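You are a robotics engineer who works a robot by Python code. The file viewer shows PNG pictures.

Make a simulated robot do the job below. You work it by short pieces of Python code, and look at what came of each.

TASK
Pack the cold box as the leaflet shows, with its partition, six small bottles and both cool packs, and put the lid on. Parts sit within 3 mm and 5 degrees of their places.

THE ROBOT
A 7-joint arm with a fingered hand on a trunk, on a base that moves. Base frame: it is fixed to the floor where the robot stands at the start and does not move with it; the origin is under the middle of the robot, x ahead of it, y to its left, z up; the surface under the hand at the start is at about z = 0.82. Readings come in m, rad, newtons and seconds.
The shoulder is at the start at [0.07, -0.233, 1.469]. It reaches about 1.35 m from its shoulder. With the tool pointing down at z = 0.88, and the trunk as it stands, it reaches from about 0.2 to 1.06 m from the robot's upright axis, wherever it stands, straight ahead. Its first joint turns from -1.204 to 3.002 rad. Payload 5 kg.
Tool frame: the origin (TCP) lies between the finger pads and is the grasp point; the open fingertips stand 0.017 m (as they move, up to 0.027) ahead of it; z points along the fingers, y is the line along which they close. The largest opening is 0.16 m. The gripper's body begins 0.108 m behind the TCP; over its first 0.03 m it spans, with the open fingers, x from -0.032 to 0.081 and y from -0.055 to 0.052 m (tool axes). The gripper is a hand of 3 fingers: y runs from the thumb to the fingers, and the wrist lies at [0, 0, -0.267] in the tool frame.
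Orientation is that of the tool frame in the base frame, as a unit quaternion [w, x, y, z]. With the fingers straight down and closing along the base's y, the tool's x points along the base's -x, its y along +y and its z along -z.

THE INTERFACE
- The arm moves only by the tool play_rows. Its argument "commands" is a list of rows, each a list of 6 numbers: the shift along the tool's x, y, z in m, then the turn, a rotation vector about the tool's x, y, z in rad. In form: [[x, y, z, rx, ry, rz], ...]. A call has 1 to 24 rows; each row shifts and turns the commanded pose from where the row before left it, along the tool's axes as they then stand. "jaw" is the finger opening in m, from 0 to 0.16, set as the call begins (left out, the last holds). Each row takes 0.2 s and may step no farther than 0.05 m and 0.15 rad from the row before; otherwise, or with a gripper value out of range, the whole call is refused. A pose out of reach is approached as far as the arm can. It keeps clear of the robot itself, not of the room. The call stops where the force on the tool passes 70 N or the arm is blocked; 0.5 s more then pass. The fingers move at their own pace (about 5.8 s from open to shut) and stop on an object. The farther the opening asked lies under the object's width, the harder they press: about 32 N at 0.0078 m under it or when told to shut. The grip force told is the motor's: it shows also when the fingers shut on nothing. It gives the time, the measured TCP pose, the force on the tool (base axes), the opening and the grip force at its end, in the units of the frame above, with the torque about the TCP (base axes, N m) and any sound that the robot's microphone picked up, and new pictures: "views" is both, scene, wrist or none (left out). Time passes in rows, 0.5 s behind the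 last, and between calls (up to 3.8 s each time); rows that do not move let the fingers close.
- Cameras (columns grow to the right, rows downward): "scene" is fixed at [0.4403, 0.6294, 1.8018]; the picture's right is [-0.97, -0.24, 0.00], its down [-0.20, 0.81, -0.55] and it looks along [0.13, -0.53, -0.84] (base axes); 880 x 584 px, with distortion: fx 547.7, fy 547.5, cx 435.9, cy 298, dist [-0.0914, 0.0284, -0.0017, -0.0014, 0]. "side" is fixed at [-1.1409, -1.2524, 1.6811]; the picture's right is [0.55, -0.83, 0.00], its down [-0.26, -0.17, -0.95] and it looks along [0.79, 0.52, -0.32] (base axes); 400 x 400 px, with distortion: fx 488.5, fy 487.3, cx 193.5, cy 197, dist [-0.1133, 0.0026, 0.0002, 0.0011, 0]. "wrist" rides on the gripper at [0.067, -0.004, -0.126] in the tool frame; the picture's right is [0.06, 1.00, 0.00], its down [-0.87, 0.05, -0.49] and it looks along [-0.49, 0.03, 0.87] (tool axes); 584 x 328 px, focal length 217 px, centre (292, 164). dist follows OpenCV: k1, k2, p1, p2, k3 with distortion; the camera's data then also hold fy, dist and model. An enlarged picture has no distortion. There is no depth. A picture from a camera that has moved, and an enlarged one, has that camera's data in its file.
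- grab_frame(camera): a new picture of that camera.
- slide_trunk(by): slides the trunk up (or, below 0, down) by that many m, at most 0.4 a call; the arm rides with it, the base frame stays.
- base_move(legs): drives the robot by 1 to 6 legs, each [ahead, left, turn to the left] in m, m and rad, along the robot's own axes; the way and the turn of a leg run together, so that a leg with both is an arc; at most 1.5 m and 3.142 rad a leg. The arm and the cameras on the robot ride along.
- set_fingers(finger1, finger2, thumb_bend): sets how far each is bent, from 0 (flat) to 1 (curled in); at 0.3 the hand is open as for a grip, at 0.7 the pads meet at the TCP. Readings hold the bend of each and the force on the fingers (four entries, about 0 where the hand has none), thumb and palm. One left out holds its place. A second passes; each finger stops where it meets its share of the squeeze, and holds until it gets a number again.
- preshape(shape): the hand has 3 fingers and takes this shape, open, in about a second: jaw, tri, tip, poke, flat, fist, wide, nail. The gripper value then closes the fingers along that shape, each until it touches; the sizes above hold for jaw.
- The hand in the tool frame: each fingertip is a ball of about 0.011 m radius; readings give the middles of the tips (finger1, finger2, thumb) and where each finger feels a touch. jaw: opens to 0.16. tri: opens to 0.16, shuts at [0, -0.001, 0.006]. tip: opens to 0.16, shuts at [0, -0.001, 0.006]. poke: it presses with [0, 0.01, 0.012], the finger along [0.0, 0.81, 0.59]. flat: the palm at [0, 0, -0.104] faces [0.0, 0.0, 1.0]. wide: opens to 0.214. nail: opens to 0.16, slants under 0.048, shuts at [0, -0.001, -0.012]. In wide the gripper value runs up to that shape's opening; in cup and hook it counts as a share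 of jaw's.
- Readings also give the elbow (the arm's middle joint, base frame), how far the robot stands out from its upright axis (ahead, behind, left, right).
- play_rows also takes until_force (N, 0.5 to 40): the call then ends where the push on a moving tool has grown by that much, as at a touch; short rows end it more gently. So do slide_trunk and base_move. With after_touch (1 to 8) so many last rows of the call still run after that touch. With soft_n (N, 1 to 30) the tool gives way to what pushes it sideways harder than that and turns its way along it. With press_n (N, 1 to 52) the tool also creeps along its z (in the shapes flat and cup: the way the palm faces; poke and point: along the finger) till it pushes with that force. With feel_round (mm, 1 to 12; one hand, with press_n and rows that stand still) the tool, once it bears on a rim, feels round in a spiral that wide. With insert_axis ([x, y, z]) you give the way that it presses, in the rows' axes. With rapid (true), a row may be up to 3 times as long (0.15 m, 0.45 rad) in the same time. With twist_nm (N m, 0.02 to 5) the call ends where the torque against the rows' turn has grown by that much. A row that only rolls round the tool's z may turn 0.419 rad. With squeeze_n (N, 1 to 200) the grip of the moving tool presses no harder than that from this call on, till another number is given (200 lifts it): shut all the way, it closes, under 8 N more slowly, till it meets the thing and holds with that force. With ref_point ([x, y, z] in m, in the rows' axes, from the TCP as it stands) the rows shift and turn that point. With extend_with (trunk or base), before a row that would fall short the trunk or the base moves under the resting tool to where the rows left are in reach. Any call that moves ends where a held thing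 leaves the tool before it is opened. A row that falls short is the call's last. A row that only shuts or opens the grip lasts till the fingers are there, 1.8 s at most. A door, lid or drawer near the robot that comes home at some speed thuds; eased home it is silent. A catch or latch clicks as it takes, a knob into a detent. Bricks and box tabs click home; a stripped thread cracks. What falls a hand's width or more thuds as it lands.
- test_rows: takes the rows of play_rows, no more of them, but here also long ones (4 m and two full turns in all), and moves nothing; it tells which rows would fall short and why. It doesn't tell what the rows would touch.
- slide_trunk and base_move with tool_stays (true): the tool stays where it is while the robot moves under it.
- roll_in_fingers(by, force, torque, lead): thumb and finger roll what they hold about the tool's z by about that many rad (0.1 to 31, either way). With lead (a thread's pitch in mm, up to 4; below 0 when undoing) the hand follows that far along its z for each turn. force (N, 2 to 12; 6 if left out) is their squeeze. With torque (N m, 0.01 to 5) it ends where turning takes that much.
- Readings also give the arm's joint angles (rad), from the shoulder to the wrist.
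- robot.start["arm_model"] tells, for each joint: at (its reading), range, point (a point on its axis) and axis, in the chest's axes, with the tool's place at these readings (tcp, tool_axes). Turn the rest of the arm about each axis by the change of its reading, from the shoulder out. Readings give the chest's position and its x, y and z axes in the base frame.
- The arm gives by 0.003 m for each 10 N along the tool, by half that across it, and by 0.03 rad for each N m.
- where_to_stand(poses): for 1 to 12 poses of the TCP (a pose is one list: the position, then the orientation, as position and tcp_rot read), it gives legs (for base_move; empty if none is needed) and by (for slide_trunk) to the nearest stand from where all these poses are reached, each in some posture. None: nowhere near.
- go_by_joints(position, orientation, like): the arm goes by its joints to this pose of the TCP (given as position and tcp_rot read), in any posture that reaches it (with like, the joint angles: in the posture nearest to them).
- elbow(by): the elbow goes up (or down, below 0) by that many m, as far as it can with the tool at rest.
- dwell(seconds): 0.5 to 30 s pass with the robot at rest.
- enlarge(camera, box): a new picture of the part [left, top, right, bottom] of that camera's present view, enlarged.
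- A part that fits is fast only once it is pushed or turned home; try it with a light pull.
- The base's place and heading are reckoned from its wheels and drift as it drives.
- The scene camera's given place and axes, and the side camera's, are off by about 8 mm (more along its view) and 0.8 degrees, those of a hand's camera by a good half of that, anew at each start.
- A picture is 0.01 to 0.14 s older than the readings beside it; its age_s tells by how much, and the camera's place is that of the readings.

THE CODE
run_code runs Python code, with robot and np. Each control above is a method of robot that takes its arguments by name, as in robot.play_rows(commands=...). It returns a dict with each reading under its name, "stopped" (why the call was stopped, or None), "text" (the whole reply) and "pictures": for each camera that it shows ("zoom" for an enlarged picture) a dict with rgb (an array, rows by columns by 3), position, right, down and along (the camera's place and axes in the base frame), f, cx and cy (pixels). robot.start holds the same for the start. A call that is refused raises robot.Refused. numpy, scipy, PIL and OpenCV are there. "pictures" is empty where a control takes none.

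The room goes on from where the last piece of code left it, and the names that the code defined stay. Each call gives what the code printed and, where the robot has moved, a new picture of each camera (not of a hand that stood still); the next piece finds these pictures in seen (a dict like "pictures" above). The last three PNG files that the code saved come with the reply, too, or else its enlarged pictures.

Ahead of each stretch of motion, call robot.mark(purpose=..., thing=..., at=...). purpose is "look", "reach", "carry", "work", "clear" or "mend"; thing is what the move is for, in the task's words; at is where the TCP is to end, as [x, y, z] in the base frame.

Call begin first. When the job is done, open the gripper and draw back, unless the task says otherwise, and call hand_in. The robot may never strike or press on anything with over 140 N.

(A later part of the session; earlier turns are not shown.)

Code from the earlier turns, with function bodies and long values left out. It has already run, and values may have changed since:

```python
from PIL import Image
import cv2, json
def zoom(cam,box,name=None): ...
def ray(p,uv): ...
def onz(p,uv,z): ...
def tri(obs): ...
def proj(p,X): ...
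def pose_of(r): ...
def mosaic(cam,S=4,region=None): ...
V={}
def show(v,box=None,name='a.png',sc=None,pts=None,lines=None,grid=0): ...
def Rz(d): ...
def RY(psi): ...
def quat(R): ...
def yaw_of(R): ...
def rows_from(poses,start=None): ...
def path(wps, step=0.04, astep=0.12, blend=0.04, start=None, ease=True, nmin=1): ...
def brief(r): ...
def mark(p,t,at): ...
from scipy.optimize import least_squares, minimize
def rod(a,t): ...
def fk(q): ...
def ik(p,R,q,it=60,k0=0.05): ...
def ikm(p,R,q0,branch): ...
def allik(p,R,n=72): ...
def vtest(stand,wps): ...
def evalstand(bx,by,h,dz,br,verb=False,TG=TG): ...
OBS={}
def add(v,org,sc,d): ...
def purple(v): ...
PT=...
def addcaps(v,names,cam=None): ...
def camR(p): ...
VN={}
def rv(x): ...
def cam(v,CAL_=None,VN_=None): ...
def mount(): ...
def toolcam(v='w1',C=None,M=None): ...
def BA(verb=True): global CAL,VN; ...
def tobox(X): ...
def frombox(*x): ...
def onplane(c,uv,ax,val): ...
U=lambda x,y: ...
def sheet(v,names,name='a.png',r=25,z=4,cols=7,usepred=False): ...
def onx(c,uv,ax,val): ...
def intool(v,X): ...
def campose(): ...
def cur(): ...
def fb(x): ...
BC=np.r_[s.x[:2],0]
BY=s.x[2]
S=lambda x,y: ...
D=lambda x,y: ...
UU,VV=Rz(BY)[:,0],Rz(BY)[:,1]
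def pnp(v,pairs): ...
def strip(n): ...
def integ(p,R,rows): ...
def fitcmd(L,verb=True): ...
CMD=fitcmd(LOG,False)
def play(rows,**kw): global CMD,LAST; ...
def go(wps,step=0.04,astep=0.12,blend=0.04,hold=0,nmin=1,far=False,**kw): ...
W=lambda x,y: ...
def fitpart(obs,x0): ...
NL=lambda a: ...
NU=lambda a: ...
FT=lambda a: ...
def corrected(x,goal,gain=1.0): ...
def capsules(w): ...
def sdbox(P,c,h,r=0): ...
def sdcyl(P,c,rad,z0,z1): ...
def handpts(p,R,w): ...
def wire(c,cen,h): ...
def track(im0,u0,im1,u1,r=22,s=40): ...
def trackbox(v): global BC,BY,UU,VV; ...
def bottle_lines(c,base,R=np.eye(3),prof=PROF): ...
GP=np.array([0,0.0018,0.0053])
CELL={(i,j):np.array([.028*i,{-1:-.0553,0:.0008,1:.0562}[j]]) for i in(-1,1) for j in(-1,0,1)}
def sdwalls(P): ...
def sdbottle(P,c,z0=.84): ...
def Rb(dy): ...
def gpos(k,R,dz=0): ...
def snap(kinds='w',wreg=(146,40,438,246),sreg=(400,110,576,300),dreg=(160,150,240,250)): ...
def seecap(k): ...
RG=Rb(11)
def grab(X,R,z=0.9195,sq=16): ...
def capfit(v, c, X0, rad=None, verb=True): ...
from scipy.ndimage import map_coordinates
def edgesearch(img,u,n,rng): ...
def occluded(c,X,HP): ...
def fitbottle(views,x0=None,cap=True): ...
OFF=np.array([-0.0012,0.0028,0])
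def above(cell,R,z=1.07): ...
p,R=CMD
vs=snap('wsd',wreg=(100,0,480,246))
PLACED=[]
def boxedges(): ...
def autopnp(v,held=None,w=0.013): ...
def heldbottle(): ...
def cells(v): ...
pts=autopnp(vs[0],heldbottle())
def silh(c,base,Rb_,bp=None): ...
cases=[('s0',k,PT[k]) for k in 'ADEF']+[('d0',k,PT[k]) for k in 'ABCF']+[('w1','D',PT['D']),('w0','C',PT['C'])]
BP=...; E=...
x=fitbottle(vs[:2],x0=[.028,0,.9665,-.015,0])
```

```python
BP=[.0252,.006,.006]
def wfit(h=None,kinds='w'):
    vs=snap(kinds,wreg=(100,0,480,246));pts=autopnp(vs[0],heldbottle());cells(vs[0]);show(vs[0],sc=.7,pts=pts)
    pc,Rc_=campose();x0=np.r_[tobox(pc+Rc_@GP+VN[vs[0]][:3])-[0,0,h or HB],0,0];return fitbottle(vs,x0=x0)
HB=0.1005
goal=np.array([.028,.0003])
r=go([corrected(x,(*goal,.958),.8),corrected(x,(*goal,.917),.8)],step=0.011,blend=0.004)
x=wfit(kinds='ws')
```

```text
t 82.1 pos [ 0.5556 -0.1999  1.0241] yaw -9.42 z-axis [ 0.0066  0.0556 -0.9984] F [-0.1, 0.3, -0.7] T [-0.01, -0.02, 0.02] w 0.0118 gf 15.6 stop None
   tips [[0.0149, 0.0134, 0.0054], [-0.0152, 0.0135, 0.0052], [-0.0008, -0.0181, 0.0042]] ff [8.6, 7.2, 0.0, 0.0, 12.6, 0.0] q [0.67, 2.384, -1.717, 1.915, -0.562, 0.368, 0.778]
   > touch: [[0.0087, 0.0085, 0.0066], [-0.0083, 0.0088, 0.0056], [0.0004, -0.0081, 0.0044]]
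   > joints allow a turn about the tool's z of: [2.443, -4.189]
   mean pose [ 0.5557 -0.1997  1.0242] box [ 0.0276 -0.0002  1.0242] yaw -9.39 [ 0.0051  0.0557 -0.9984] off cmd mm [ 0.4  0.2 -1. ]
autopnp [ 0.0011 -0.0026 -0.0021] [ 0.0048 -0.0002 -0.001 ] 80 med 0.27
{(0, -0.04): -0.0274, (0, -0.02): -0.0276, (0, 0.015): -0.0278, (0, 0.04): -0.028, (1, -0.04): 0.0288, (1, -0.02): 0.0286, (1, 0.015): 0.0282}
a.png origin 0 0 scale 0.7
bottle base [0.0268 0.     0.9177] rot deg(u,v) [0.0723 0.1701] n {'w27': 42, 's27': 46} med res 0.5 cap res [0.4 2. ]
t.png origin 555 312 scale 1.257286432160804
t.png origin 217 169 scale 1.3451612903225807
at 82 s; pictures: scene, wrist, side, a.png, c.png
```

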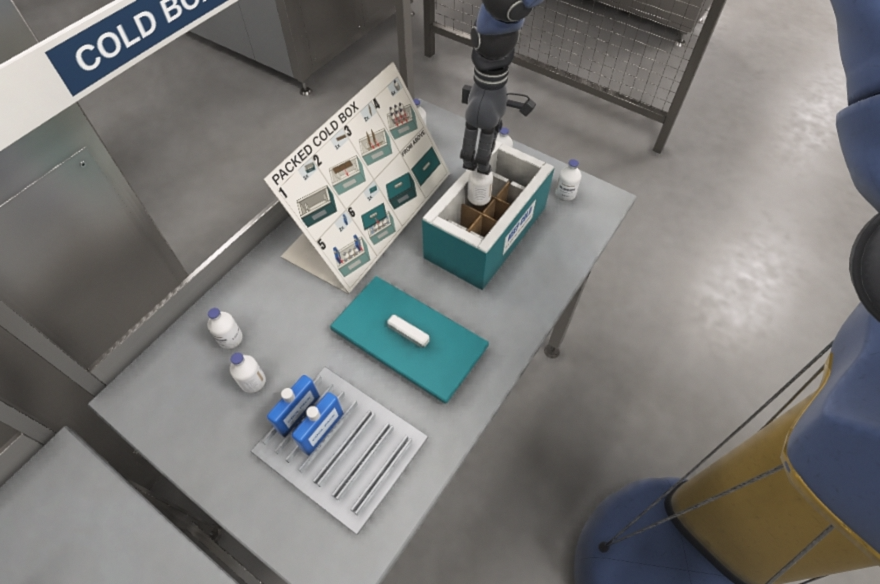

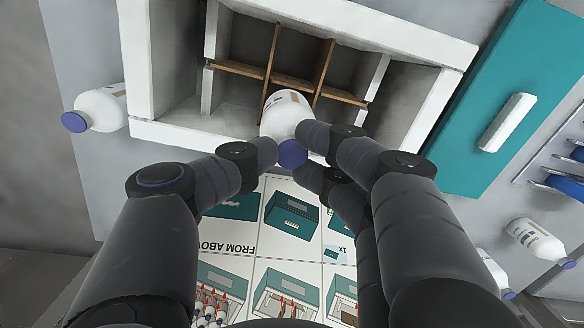

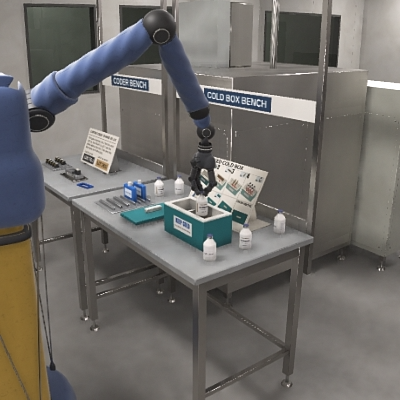

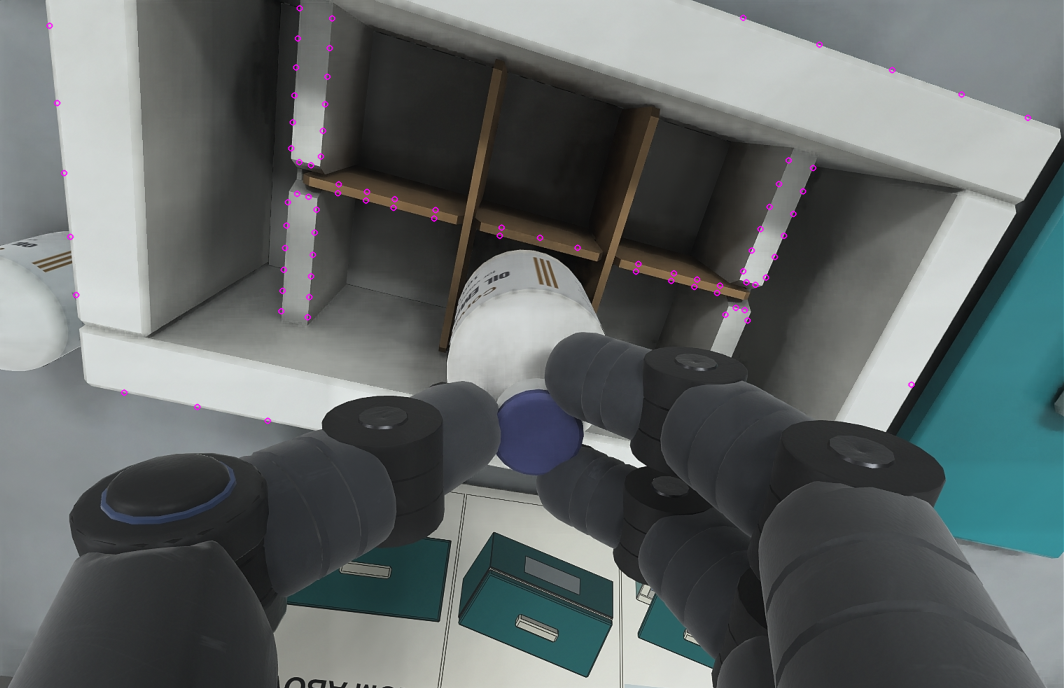

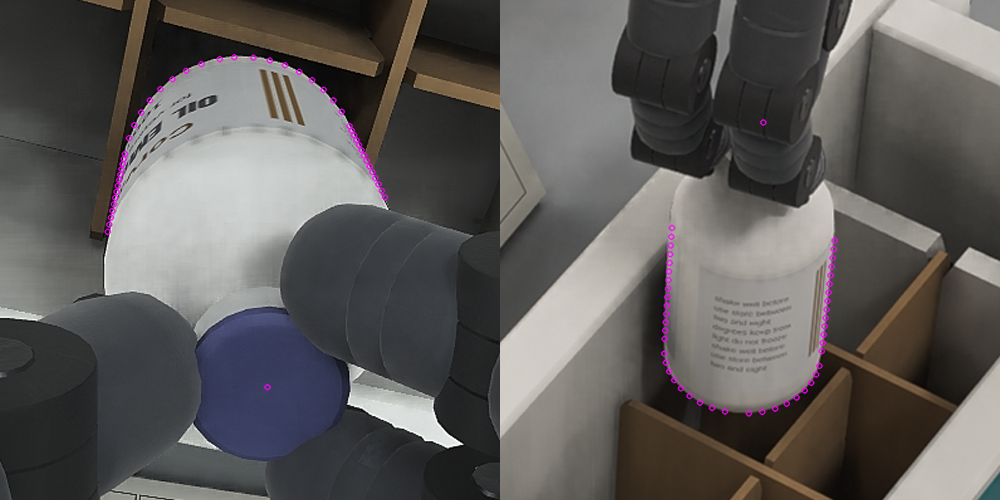

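```python
def lower(x,goal,zb=.8395,gain=.6):
    r=go([corrected(x,(*goal,x[2]-.007),gain),corrected(x,(*goal,zb),gain)],step=0.006,blend=0.003,until_force=3.0);return r
r=lower(x,goal,gain=0)
x=wfit(kinds='w')
```

```text
t 86.2 pos [ 0.5574 -0.2004  0.9458] yaw -9.42 z-axis [ 0.0066  0.0556 -0.9984] F [-0.9, -0.8, 1.3] T [0.02, 0.0, -0.01] w 0.0117 gf 16.1 stop stopped in row 15: the force on the tool changed by as much as was asked; the commanded pose now lies on the row's line, as far along as the tool got
   tips [[0.0149, 0.0134, 0.0054], [-0.0152, 0.0135, 0.0052], [-0.0008, -0.0181, 0.0042]] ff [9.2, 7.4, 0.0, 0.1, 12.8, 0.0] q [0.724, 2.276, -1.831, 1.869, -0.497, 0.29, 0.782]
   > touch: [[0.0099, 0.009, 0.0065], [-0.0091, 0.0092, 0.0065], [-0.0001, -0.009, 0.0054]]
   > joints allow a turn about the tool's z of: [2.443, -4.189]
   > stopped in row 15: the force on the tool changed by as much as was asked; the commanded pose now lies on the row's line, as far along as the tool got
   mean pose [ 0.5581 -0.1998  0.946 ] box [0.0299 0.0005 0.946 ] yaw -9.41 [ 0.0059  0.0554 -0.9984] off cmd mm [ 1.5  0.4 -1. ]
   CMD reset
autopnp [-0.0001 -0.0028 -0.0013] [-0.0004 -0.0004 -0.0007] 57 med 0.38
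{(0, -0.04): -0.0274, (0, -0.02): -0.0276, (0, 0.015): -0.0278, (1, -0.04): 0.029, (1, -0.02): 0.0288}
a.png origin 0 0 scale 0.7
bottle base [ 0.0277 -0.0036  0.8392] rot deg(u,v) [-2.7641  0.6824] n {'w28': 5} med res 0.41 cap res [-0. -0.]
t.png origin 546 307 scale 1.257286432160804
at 86 s; pictures: scene, wrist, side, a.png, c.png
```

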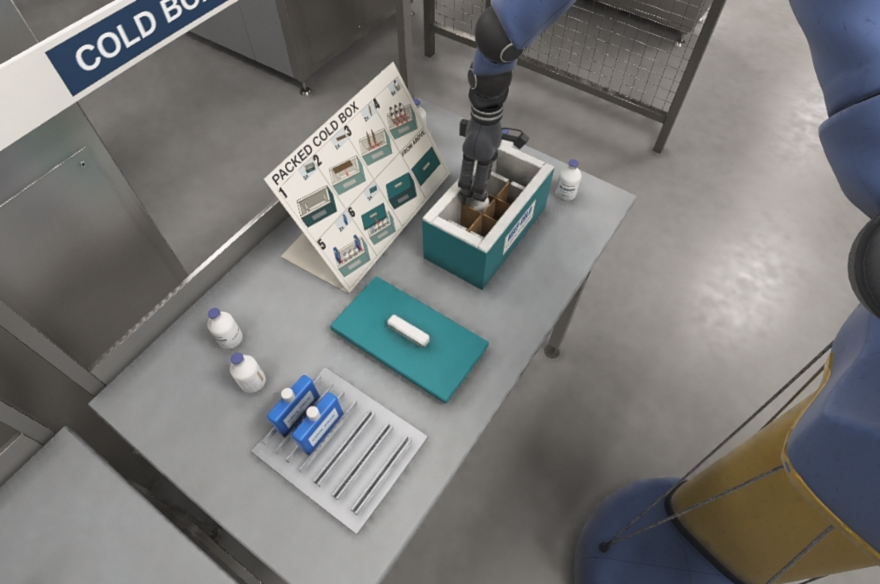

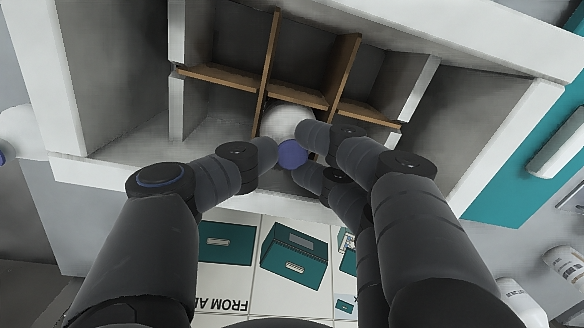

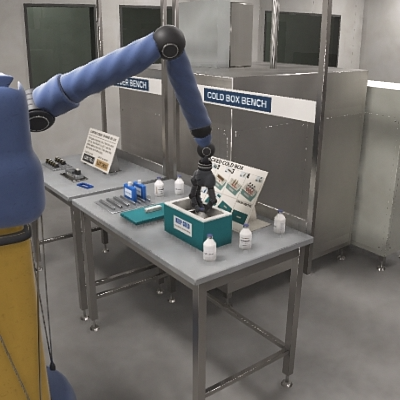

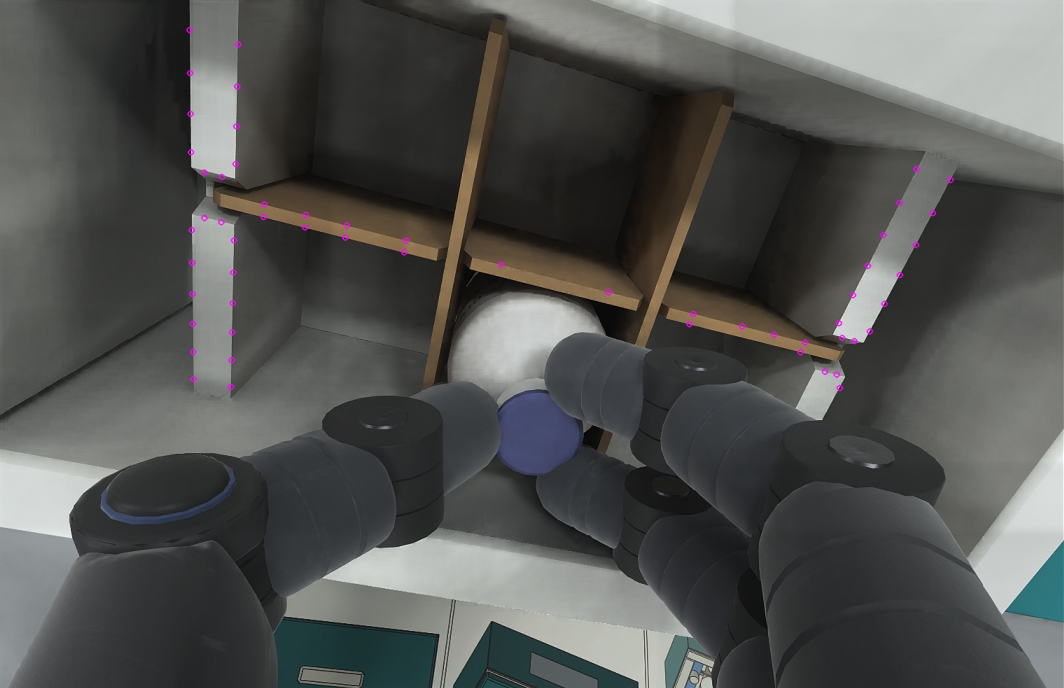

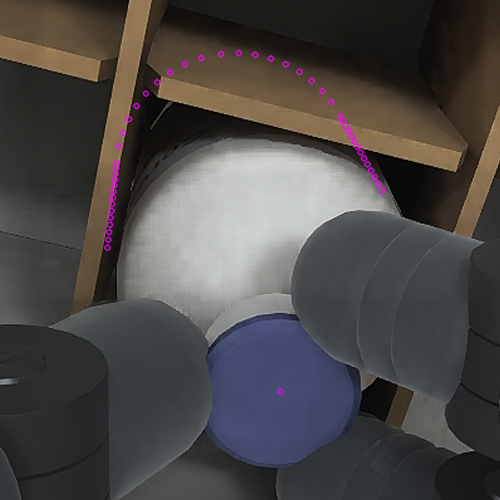

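```python
def release(name,w):
    p,R=cur();mark('clear',name,p+[0,0,.06]);play([[0]*6],jaw=w)
release('bottle 1',0.03);PLACED.append((1,0))
RG=Rb(-11);g=gpos('F',RG);p,R=CMD
mark('reach','bottle 2',g)
go([(p+[0,0,0.07],R),(frombox(0.10,0.33,1.015),RG),(g+[0,0,0.085],RG),(g+[0,0,0.03],RG)],step=0.036,blend=0.035,far=True,jaw=0.036)
X,v=seecap('F')
v,=snap('s');trackbox(v);show(v,name='b.png')
```

```text
t 87.4 pos [ 0.5595 -0.1993  0.9461] yaw -9.42 z-axis [ 0.0066  0.0556 -0.9984] F [0.1, 0.0, 0.4] T [-0.02, -0.04, 0.03] w 0.0311 gf 0.1 stop None
   tips [[0.0155, 0.0263, 0.0065], [-0.0146, 0.0247, 0.0063], [-0.0002, -0.0271, 0.003]] ff [0.0, 0.1, 0.0, 0.1, 0.0, 0.1] q [0.724, 2.276, -1.827, 1.871, -0.497, 0.29, 0.782]
   > mean force: [-0.01, 0.14, 0.28]
   > joints allow a turn about the tool's z of: [2.443, -4.189]
   mean pose [ 0.5587 -0.1997  0.9464] box [0.0304 0.0009 0.9464] yaw -9.41 [ 0.006   0.0558 -0.9984] off cmd mm [0.5 0.1 0.4]
rows 21
t 94.6 pos [0.8983 0.2871 0.9535] yaw -31.21 z-axis [ 0.0218  0.0334 -0.9992] F [0.1, -1.0, -0.8] T [-0.01, 0.0, -0.01] w 0.0363 gf 0.0 stop None
   tips [[0.0152, 0.0295, 0.0056], [-0.0155, 0.0276, 0.0064], [0.0004, -0.0301, 0.004]] ff [0.1, 0.0, 0.1, 0.0, 0.1, 0.0] q [-0.703, 2.054, -0.134, 1.426, -0.667, 0.459, 1.74]
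   > joints allow a turn about the tool's z of: [1.571, -5.411]
   mean pose [0.8987 0.2866 0.9537] box [0.1798 0.5751 0.9537] yaw -31.28 [ 0.0212  0.0344 -0.9992] off cmd mm [ 1.5 -1.4 -1. ]
cap F [0.8986 0.2893 0.9233] vs map mm [ 0.3 -0.4  0. ] [ 114  110 9838]
a.png origin 0 0 scale 0.9
box [  0.5298  -0.1899 -20.4134] moved [ 1.3 -0.8] 0.23 ['bFL', 'bFR', 'bBL', 'kTL', 'kTR', 'kBL', 'kBR'] 0.3
b.png origin 0 0 scale 1.0526315789473684
at 95 s; pictures: scene, wrist, side, a.png, b.png
```

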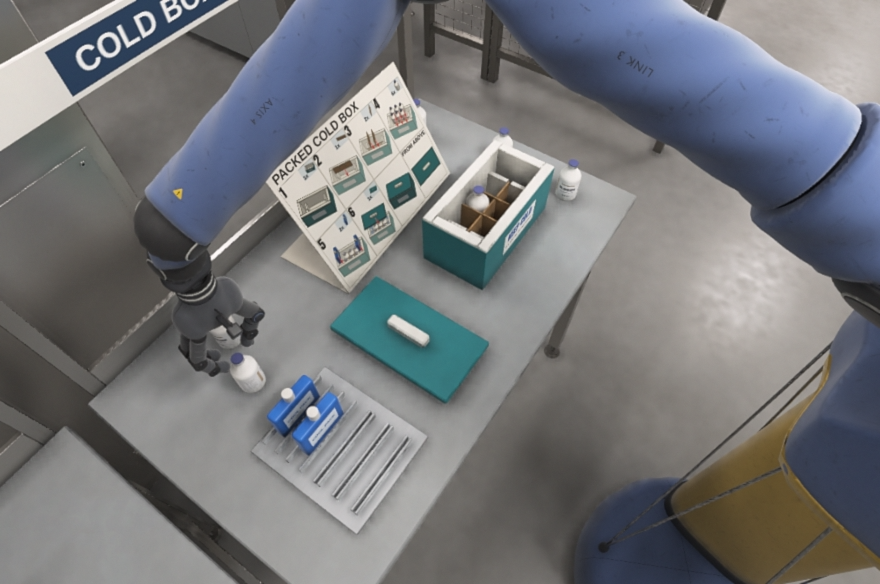

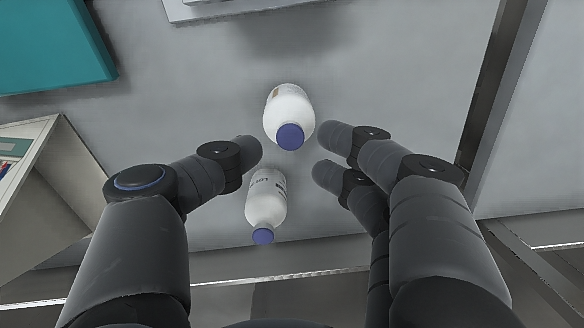

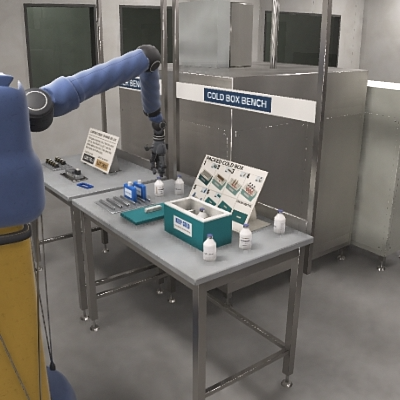

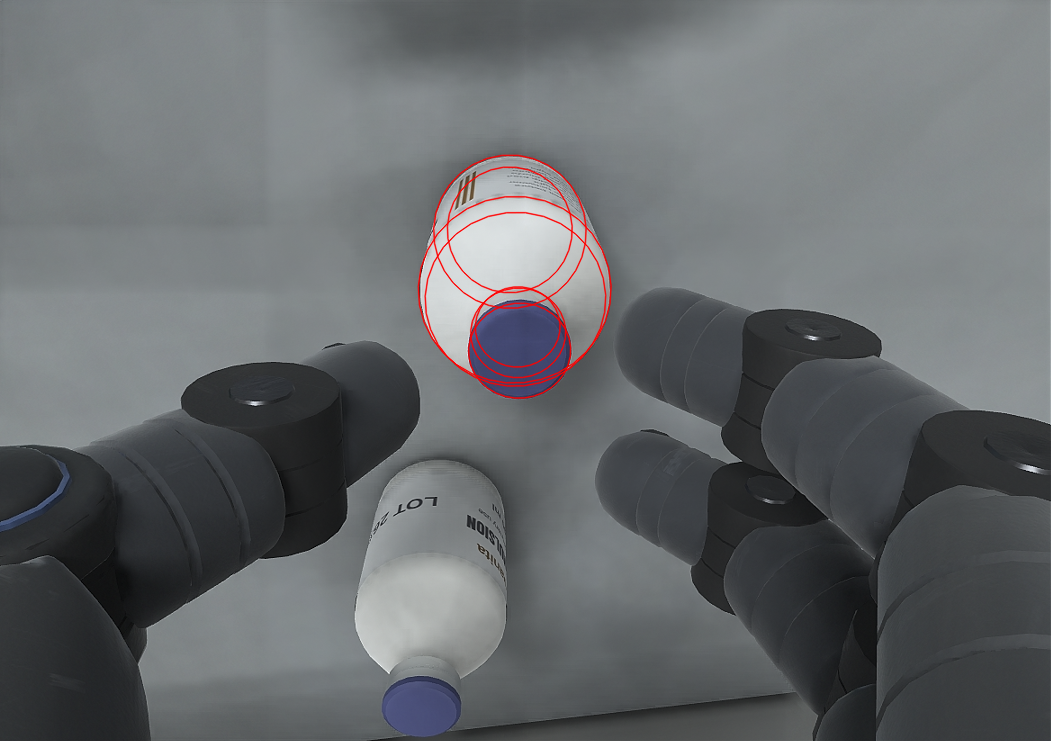

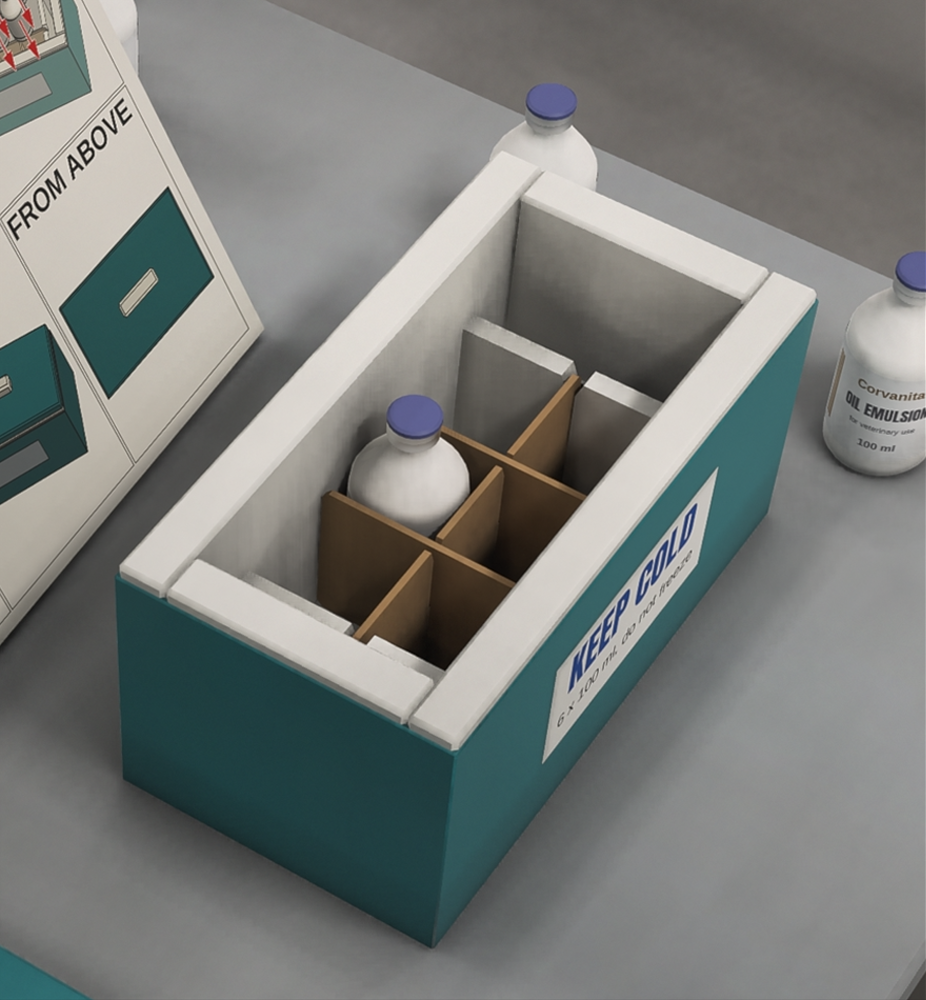

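```python
GP=np.array([0,0.0022,0.0053])
def grab(X,R,z=0.918,sq=16):
    global HB
    pc,Rc_=campose();p,Rm=cur();t=np.r_[X[:2],z]-R@GP;t[:2]+=(p-pc)[:2]
    r=go([(t,Rm)],step=0.01)
    assert np.linalg.norm(r['contact_force'])<3
    pc,Rc_=campose();print('cap in tool',Rc_.T@(X-pc))
    r=play([[0]*6]*2,jaw=0.0,squeeze_n=sq)
    p,Rm=cur();HB=(p+Rm@GP)[2]-.82;print('HB',HB);ff=r['finger forces']
    assert min(ff[0],ff[1],ff[4])>3 and 0.008<r['gripper_width']<0.02 and HB<0.1012
def carry(name,cell,R,via):
    mark('carry',name,frombox(*CELL[cell],0.944));p,R0_=CMD
    go([(p+[0,0,0.115],R0_)]+[(frombox(*w),R) for w in via]+[(above(cell,R,0.968+HB),R)],step=0.032,blend=0.05,far=True)
grab(X,RG)
carry('bottle 2',(-1,0),RG,[(0.06,0.28,1.08)])
x=wfit(kinds='ws')
```

```text
t 95.9 pos [0.8954 0.2894 0.9234] yaw -31.21 z-axis [ 0.0218  0.0334 -0.9992] F [0.0, -0.2, -0.3] T [0.0, 0.03, 0.0] w 0.0363 gf 0.0 stop None
   tips [[0.0152, 0.0295, 0.0056], [-0.0155, 0.0276, 0.0064], [0.0004, -0.0301, 0.004]] ff [0.0, 0.0, 0.1, 0.1, 0.1, 0.0] q [-0.773, 2.049, -0.105, 1.421, -0.627, 0.44, 1.763]
   > joints allow a turn about the tool's z of: [1.396, -5.585]
   mean pose [0.8954 0.2898 0.9234] box [0.1753 0.5771 0.9234] yaw -31.26 [ 0.0218  0.0338 -0.9992] off cmd mm [-0.   0.6 -0.8]
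cap in tool [-0.0031  0.0009  0.0002]
t 99.0 pos [0.8951 0.289  0.9238] yaw -31.21 z-axis [ 0.0218  0.0334 -0.9992] F [-0.8, -0.7, 0.3] T [0.01, -0.02, -0.07] w 0.0101 gf 14.7 stop None
   tips [[0.0153, 0.0048, 0.0041], [-0.0151, 0.0164, 0.006], [0.001, -0.0169, 0.0041]] ff [5.2, 10.5, 0.0, 0.0, 10.5, 0.0] q [-0.77, 2.049, -0.106, 1.422, -0.627, 0.438, 1.763]
   > mean force: [0.09, -0.01, 0.05]
   > touch: [[0.0073, 0.0051, 0.0046], [-0.0099, 0.0108, 0.0066], [-0.0016, -0.0075, 0.0047]]
   > joints allow a turn about the tool's z of: [1.396, -5.585]
   mean pose [0.8951 0.2894 0.9239] box [0.1752 0.5766 0.9239] yaw -31.23 [ 0.0219  0.0342 -0.9992] off cmd mm [-0.4  0.3 -0.4]
HB 0.09866075535910812
rows 24
t 104.8 pos [ 0.5004 -0.1795  1.0728] yaw -31.44 z-axis [ 0.0155  0.033  -0.9993] F [-0.2, 0.5, -1.3] T [0.01, 0.04, 0.0] w 0.0083 gf 15.6 stop None
   tips [[0.0152, 0.0042, 0.0053], [-0.0151, 0.0164, 0.006], [0.001, -0.0169, 0.0041]] ff [5.5, 15.4, 0.0, 0.1, 12.8, 0.0] q [0.41, 2.494, -1.723, 2.075, -0.3, 0.361, 1.26]
   > touch: [[0.0068, 0.0044, 0.0053], [-0.0111, 0.012, 0.0059], [-0.002, -0.0079, 0.0045]]
   > joints allow a turn about the tool's z of: [1.92, -4.538]
   mean pose [ 0.5015 -0.1799  1.0727] box [-0.03   -0.0005  1.0727] yaw -31.41 [ 0.0158  0.0341 -0.9993] off cmd mm [-1.  -1.5  0.9]
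autopnp [-0.0016 -0.0029 -0.0017] [-0.0003 -0.008   0.0001] 55 med 0.48
{(0, -0.04): -0.0272, (0, -0.02): -0.0222, (1, -0.04): 0.0286, (1, -0.02): 0.0286}
a.png origin 0 0 scale 0.7
bottle base [-0.0258 -0.0035  0.9696] rot deg(u,v) [-2.0551 -0.5291] n {'w31': 36, 's31': 41} med res 1.02 cap res [-0.3  1. ]
t.png origin 555 336 scale 1.251
t.png origin 334 119 scale 1.2896907216494844
at 105 s; pictures: scene, wrist, side, a.png, c.png
```

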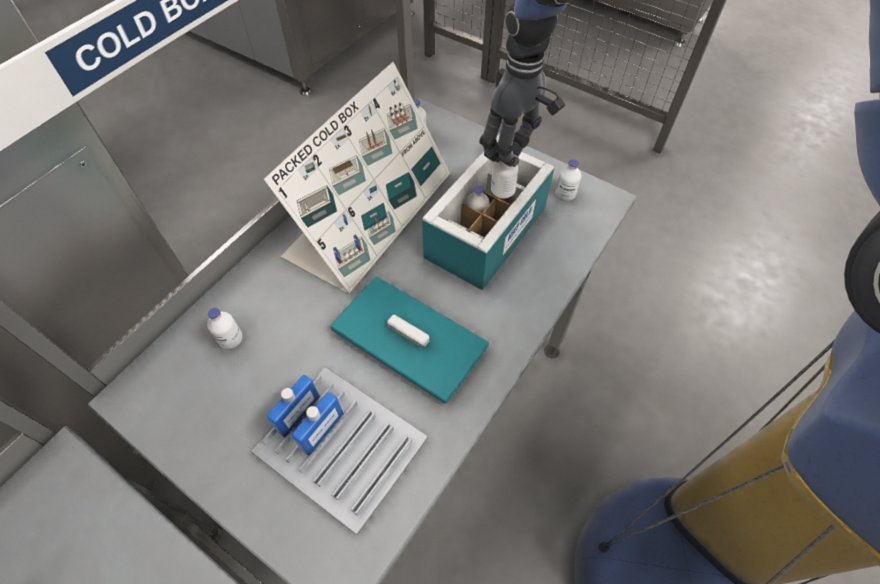

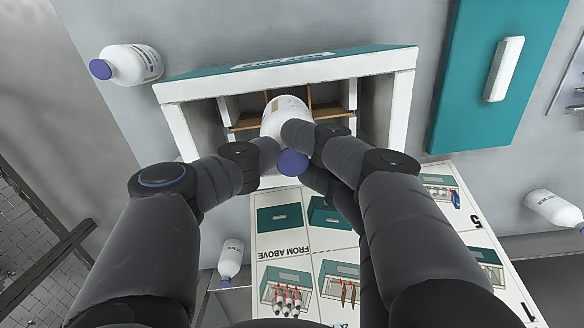

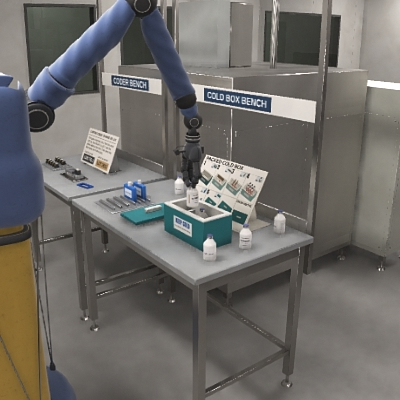

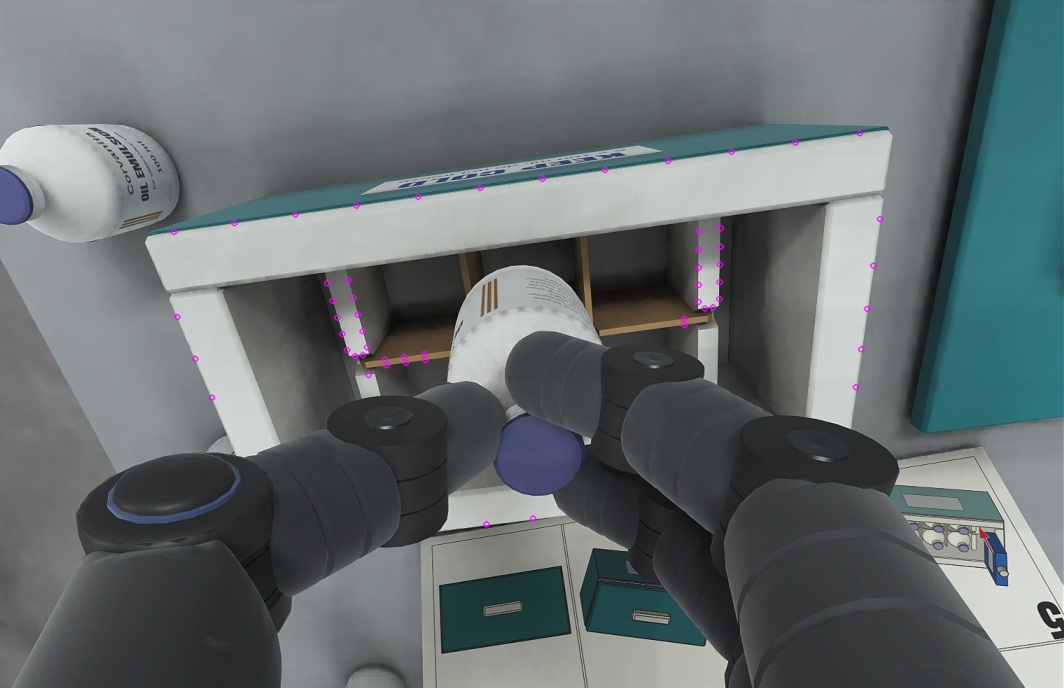

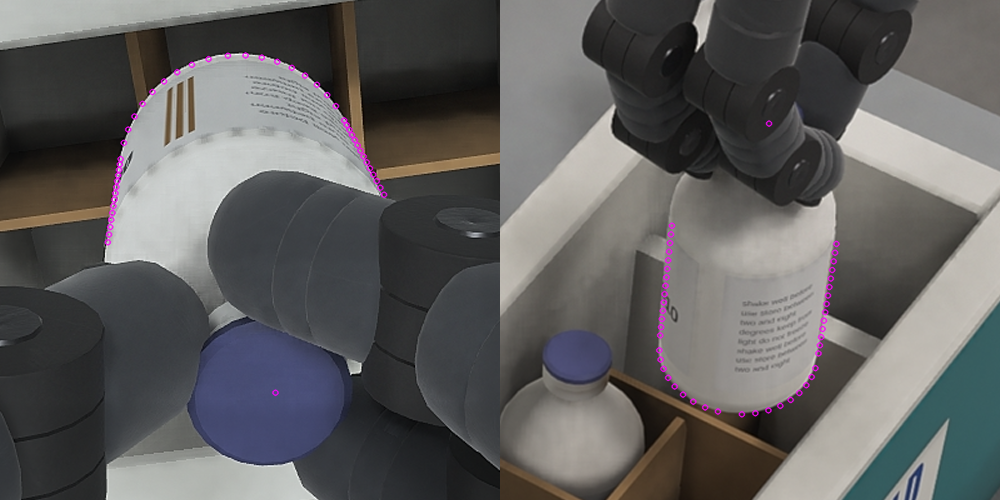

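```python
def capcircle(v,u):
    im=cv2.GaussianBlur(V[v]['rgb'],(0,0),0.8).astype(np.float32);b=im[...,2]-im[...,1];i,j=int(u[1]),int(u[0])
    m=cv2.morphologyEx((b>0.5*b[i,j]).astype(np.uint8),cv2.MORPH_OPEN,np.ones((5,5)));n,lab=cv2.connectedComponents(m)
    ys,xs=np.nonzero(lab==lab[i,j]);(a,b_),r=cv2.minEnclosingCircle(np.c_[xs,ys].astype(np.float32));return np.array([a,b_]),r
def fitbottle(views,x0):
    p,R=cur();C=capsules(0.013);HP=np.c_[p+C[:,:3]@R.T,C[:,3]];HP=np.r_[HP,[np.r_[p+R@t,.012] for t in V[views[0]]['tips']]]
    x=np.array(x0,float);xp=x.copy()
    cams={v:cam(v) for v in views};imgs={v:V[v]['rgb'].astype(np.float32) for v in views}
    pose=lambda x:(frombox(*x[:3]),Rz(BY)@rv([x[3],x[4],0]))
    b,Rr=pose(x);v0=views[0];uc,rc=capcircle(v0,proj(cams[v0],b+Rr@[0,0,.1033]))
    for rng in (.0045,.003,.0015,.001):
        b,Rr=pose(x);E=[]
        for v,c in cams.items():
            for P,N in silh(c,b,Rr):
                X=b+Rr@P
                if occluded(c,X,HP): continue
                d=c['position']-X;d/=np.linalg.norm(d);Q=(X+np.outer(np.linspace(0.002,.2,100),d)-BC)@Rz(BY)
                if sdwalls(Q).min()<0.0003 or any(sdbottle(Q,CELL[k]).min()<0.0005 for k in PLACED): continue
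                u=proj(c,X);n=proj(c,X+Rr@N*.001)-u;ppm=np.linalg.norm(n);n/=ppm;e=edgesearch(imgs[v],u,n,max(2.5,rng*1000*ppm))
                if e is not None and e[1]>70: E.append((v,P,n,e[0]))
        def f(x):
            b,Rr=pose(x);r=[(proj(cams[v],b+Rr@P)-u)@n for v,P,n,u in E]+list(proj(cams[v0],b+Rr@[0,0,.1033])-uc)*3
            return np.r_[r,(x-xp)/[.005,.005,.001,.03,.03]]
        s=least_squares(f,x,x_scale=1e-3,loss='soft_l1',f_scale=1);x=s.x
    print('bottle base',x[:3],'rot deg(u,v)',np.degrees(x[3:]),'n',{v:sum(e[0]==v for e in E) for v in views},'med res',np.median(np.abs(s.fun)).round(2),'cap res',s.fun[len(E):len(E)+2].round(1),round(rc,1))
    b,Rr=pose(x);tiles=[]
    import io,contextlib,os
    for v,c in cams.items():
        u=proj(c,b+Rr@[0,0,.05]);h=int(c['f']*.075/np.linalg.norm(b-c['position'])*(1.1 if v[0]!='w' else .75))
        with contextlib.redirect_stdout(io.StringIO()): show(v,(int(u[0])-h,int(u[1])-h,int(u[0])+h,int(u[1])+h),'t.png',sc=250.2/h,pts=[proj(c,b+Rr@P) for P,N in silh(c,b,Rr)]+[proj(c,b+Rr@[0,0,.1033])])
        tiles.append(np.array(Image.open('t.png'))[:500,:500])
    os.remove('t.png');Image.fromarray(np.hstack(tiles)).save('c.png')
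    return np.r_[x,0]
xo=x.copy();x=wfit(kinds='wsd');assert np.abs(x-xo)[:2].max()<0.002
goal=np.array([-.028,.0007])
r=go([corrected(x,(*goal,.958),.8),corrected(x,(*goal,.917),.8)],step=0.011,blend=0.004)
x=wfit(kinds='ws')
```

```text
autopnp [-0.0017 -0.0029 -0.0017] [-0.0003 -0.0083  0.0001] 55 med 0.47
{(0, -0.04): -0.0272, (0, -0.02): -0.022, (1, -0.04): 0.0286, (1, -0.02): 0.0286}
a.png origin 0 0 scale 0.7
bottle base [-0.026  -0.0033  0.97  ] rot deg(u,v) [-1.3568 -0.3064] n {'w32': 33, 's32': 36, 'd32': 39} med res 0.51 cap res [-0.   0.1] 64.2
t 106.5 pos [ 0.5017 -0.1765  1.0199] yaw -31.22 z-axis [ 0.0266  0.0507 -0.9984] F [0.4, 0.4, -0.7] T [-0.02, 0.03, -0.01] w 0.0083 gf 15.8 stop None
   tips [[0.0152, 0.0042, 0.0053], [-0.0151, 0.0164, 0.006], [0.001, -0.0169, 0.0041]] ff [5.6, 15.3, 0.1, 0.0, 12.8, 0.1] q [0.459, 2.414, -1.78, 2.059, -0.271, 0.295, 1.253]
   > touch: [[0.0063, 0.0051, 0.0056], [-0.0109, 0.0118, 0.0057], [-0.0014, -0.0071, 0.0055]]
   > joints allow a turn about the tool's z of: [1.92, -4.538]
   mean pose [ 0.5015 -0.1759  1.0208] box [-0.0315  0.0033  1.0208] yaw -31.32 [ 0.0262  0.0518 -0.9983] off cmd mm [-0.5  0.   1.8]
autopnp [ 0.0015 -0.0024 -0.003 ] [-0.0001 -0.      0.0004] 34 med 0.28
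{(0, -0.02): -0.028}
a.png origin 0 0 scale 0.7
bottle base [-0.026   0.0028  0.9171] rot deg(u,v) [-0.2871  0.393 ] n {'w33': 13, 's33': 32} med res 0.39 cap res [-0.  0.] 66.7
at 106 s; pictures: scene, wrist, side, a.png, c.png
```

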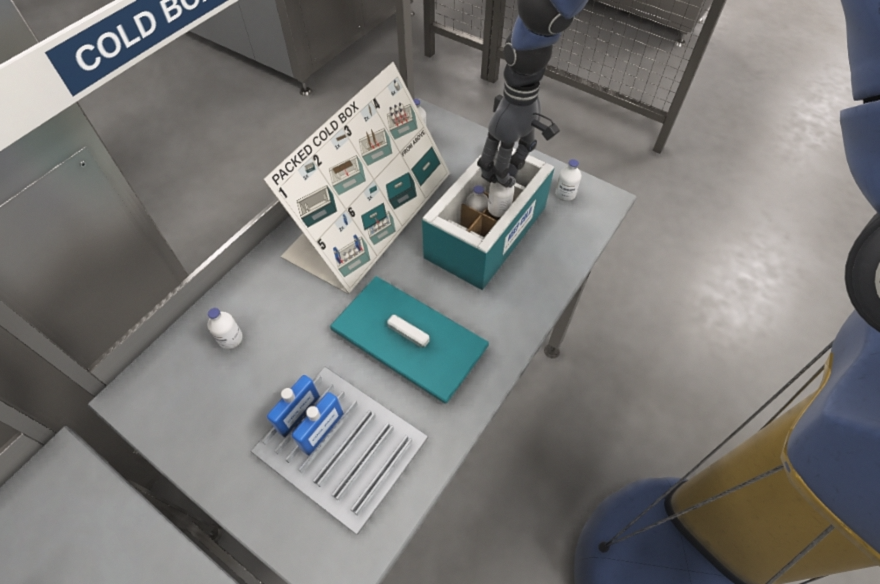

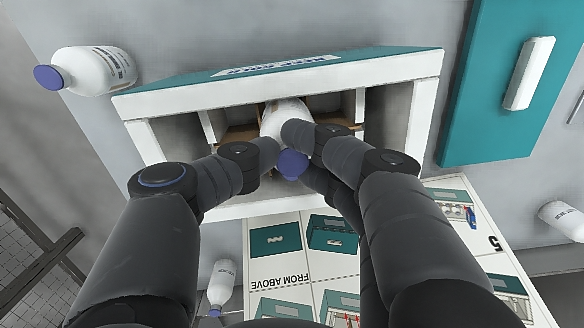

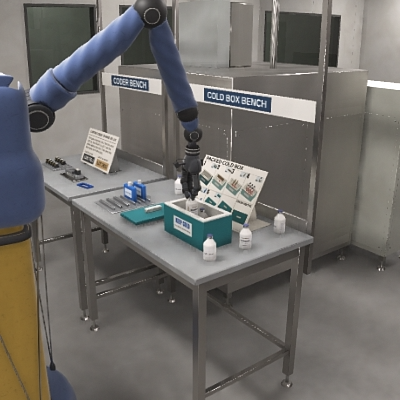

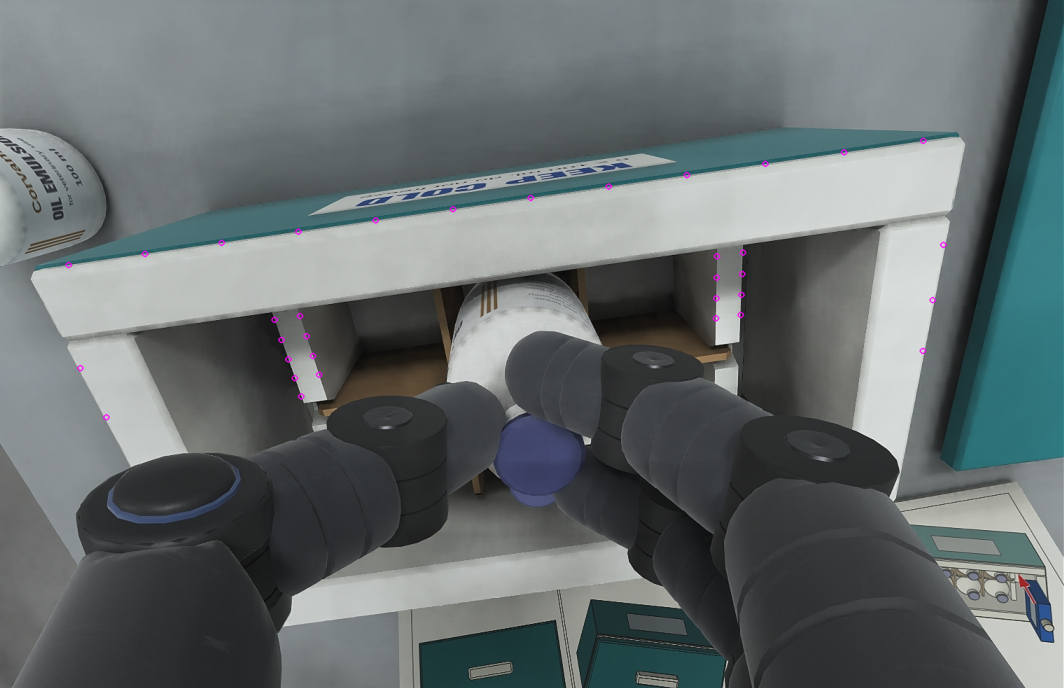

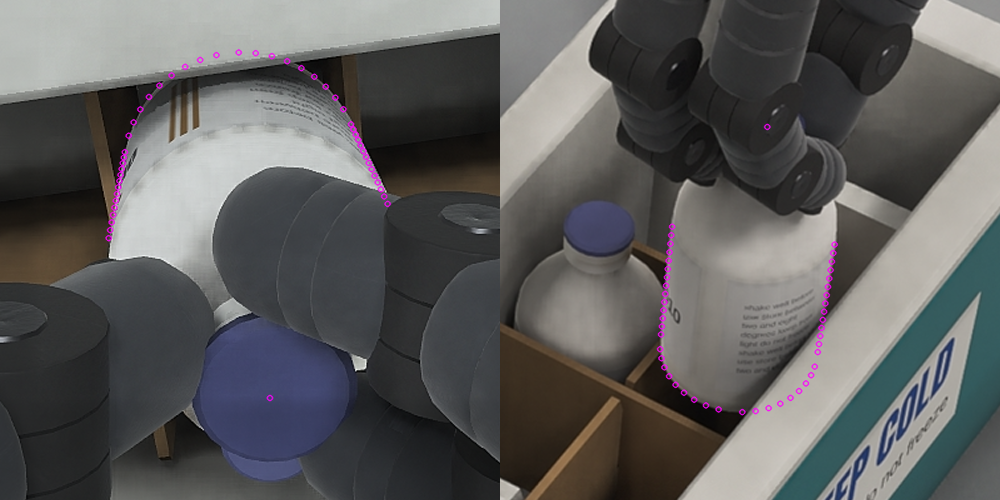

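```python
def moved(x,goal,dyaw):
    p,R=cur();return frombox(*goal)+Rz(dyaw)@(p-frombox(*x[:3])),Rz(dyaw)@R
goal=np.array([.028,.0558])
mark('carry','bottle 2',frombox(*goal,0.944))
r=go([moved(x,(-.013,.045,.927),8),moved(x,(.023,goal[1],.927),19),moved(x,(.0265,goal[1],.918),19)],step=0.012,blend=0.02)
x=wfit(kinds='ws')
```

```text
t 108.7 pos [ 0.5687 -0.1451  1.0196] yaw -12.42 z-axis [ 0.0027  0.062  -0.9981] F [0.2, 0.1, -0.9] T [0.0, -0.01, 0.0] w 0.0083 gf 15.5 stop None
   tips [[0.0152, 0.0042, 0.0053], [-0.0151, 0.0164, 0.006], [0.001, -0.0169, 0.0041]] ff [5.4, 15.2, 0.0, 0.0, 12.8, 0.1] q [0.368, 2.342, -1.641, 1.976, -0.286, 0.367, 1.016]
   > touch: [[0.0068, 0.0052, 0.0051], [-0.0106, 0.0121, 0.0062], [-0.0024, -0.0078, 0.0052]]
   > joints allow a turn about the tool's z of: [2.094, -4.363]
   mean pose [ 0.569  -0.1457  1.0194] box [0.0213 0.0551 1.0194] yaw -12.44 [ 0.0024  0.0621 -0.9981] off cmd mm [-0.3  0.7 -0.3]
autopnp [ 0.0001 -0.001  -0.001 ] [-0.0003 -0.0012 -0.0002] 66 med 0.37
{(0, -0.04): -0.0274, (0, -0.02): -0.0274, (0, 0.015): -0.0278, (0, 0.04): -0.0278, (1, -0.04): 0.0292, (1, -0.02): 0.029, (1, 0.015): 0.0284, (1, 0.04): 0.0282}
a.png origin 0 0 scale 0.7
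bottle base [0.025  0.0569 0.9158] rot deg(u,v) [-0.2561  0.2295] n {'w34': 31, 's34': 46} med res 0.51 cap res [0.  0.6] 62.4
at 109 s; pictures: scene, wrist, side, a.png, c.png
```

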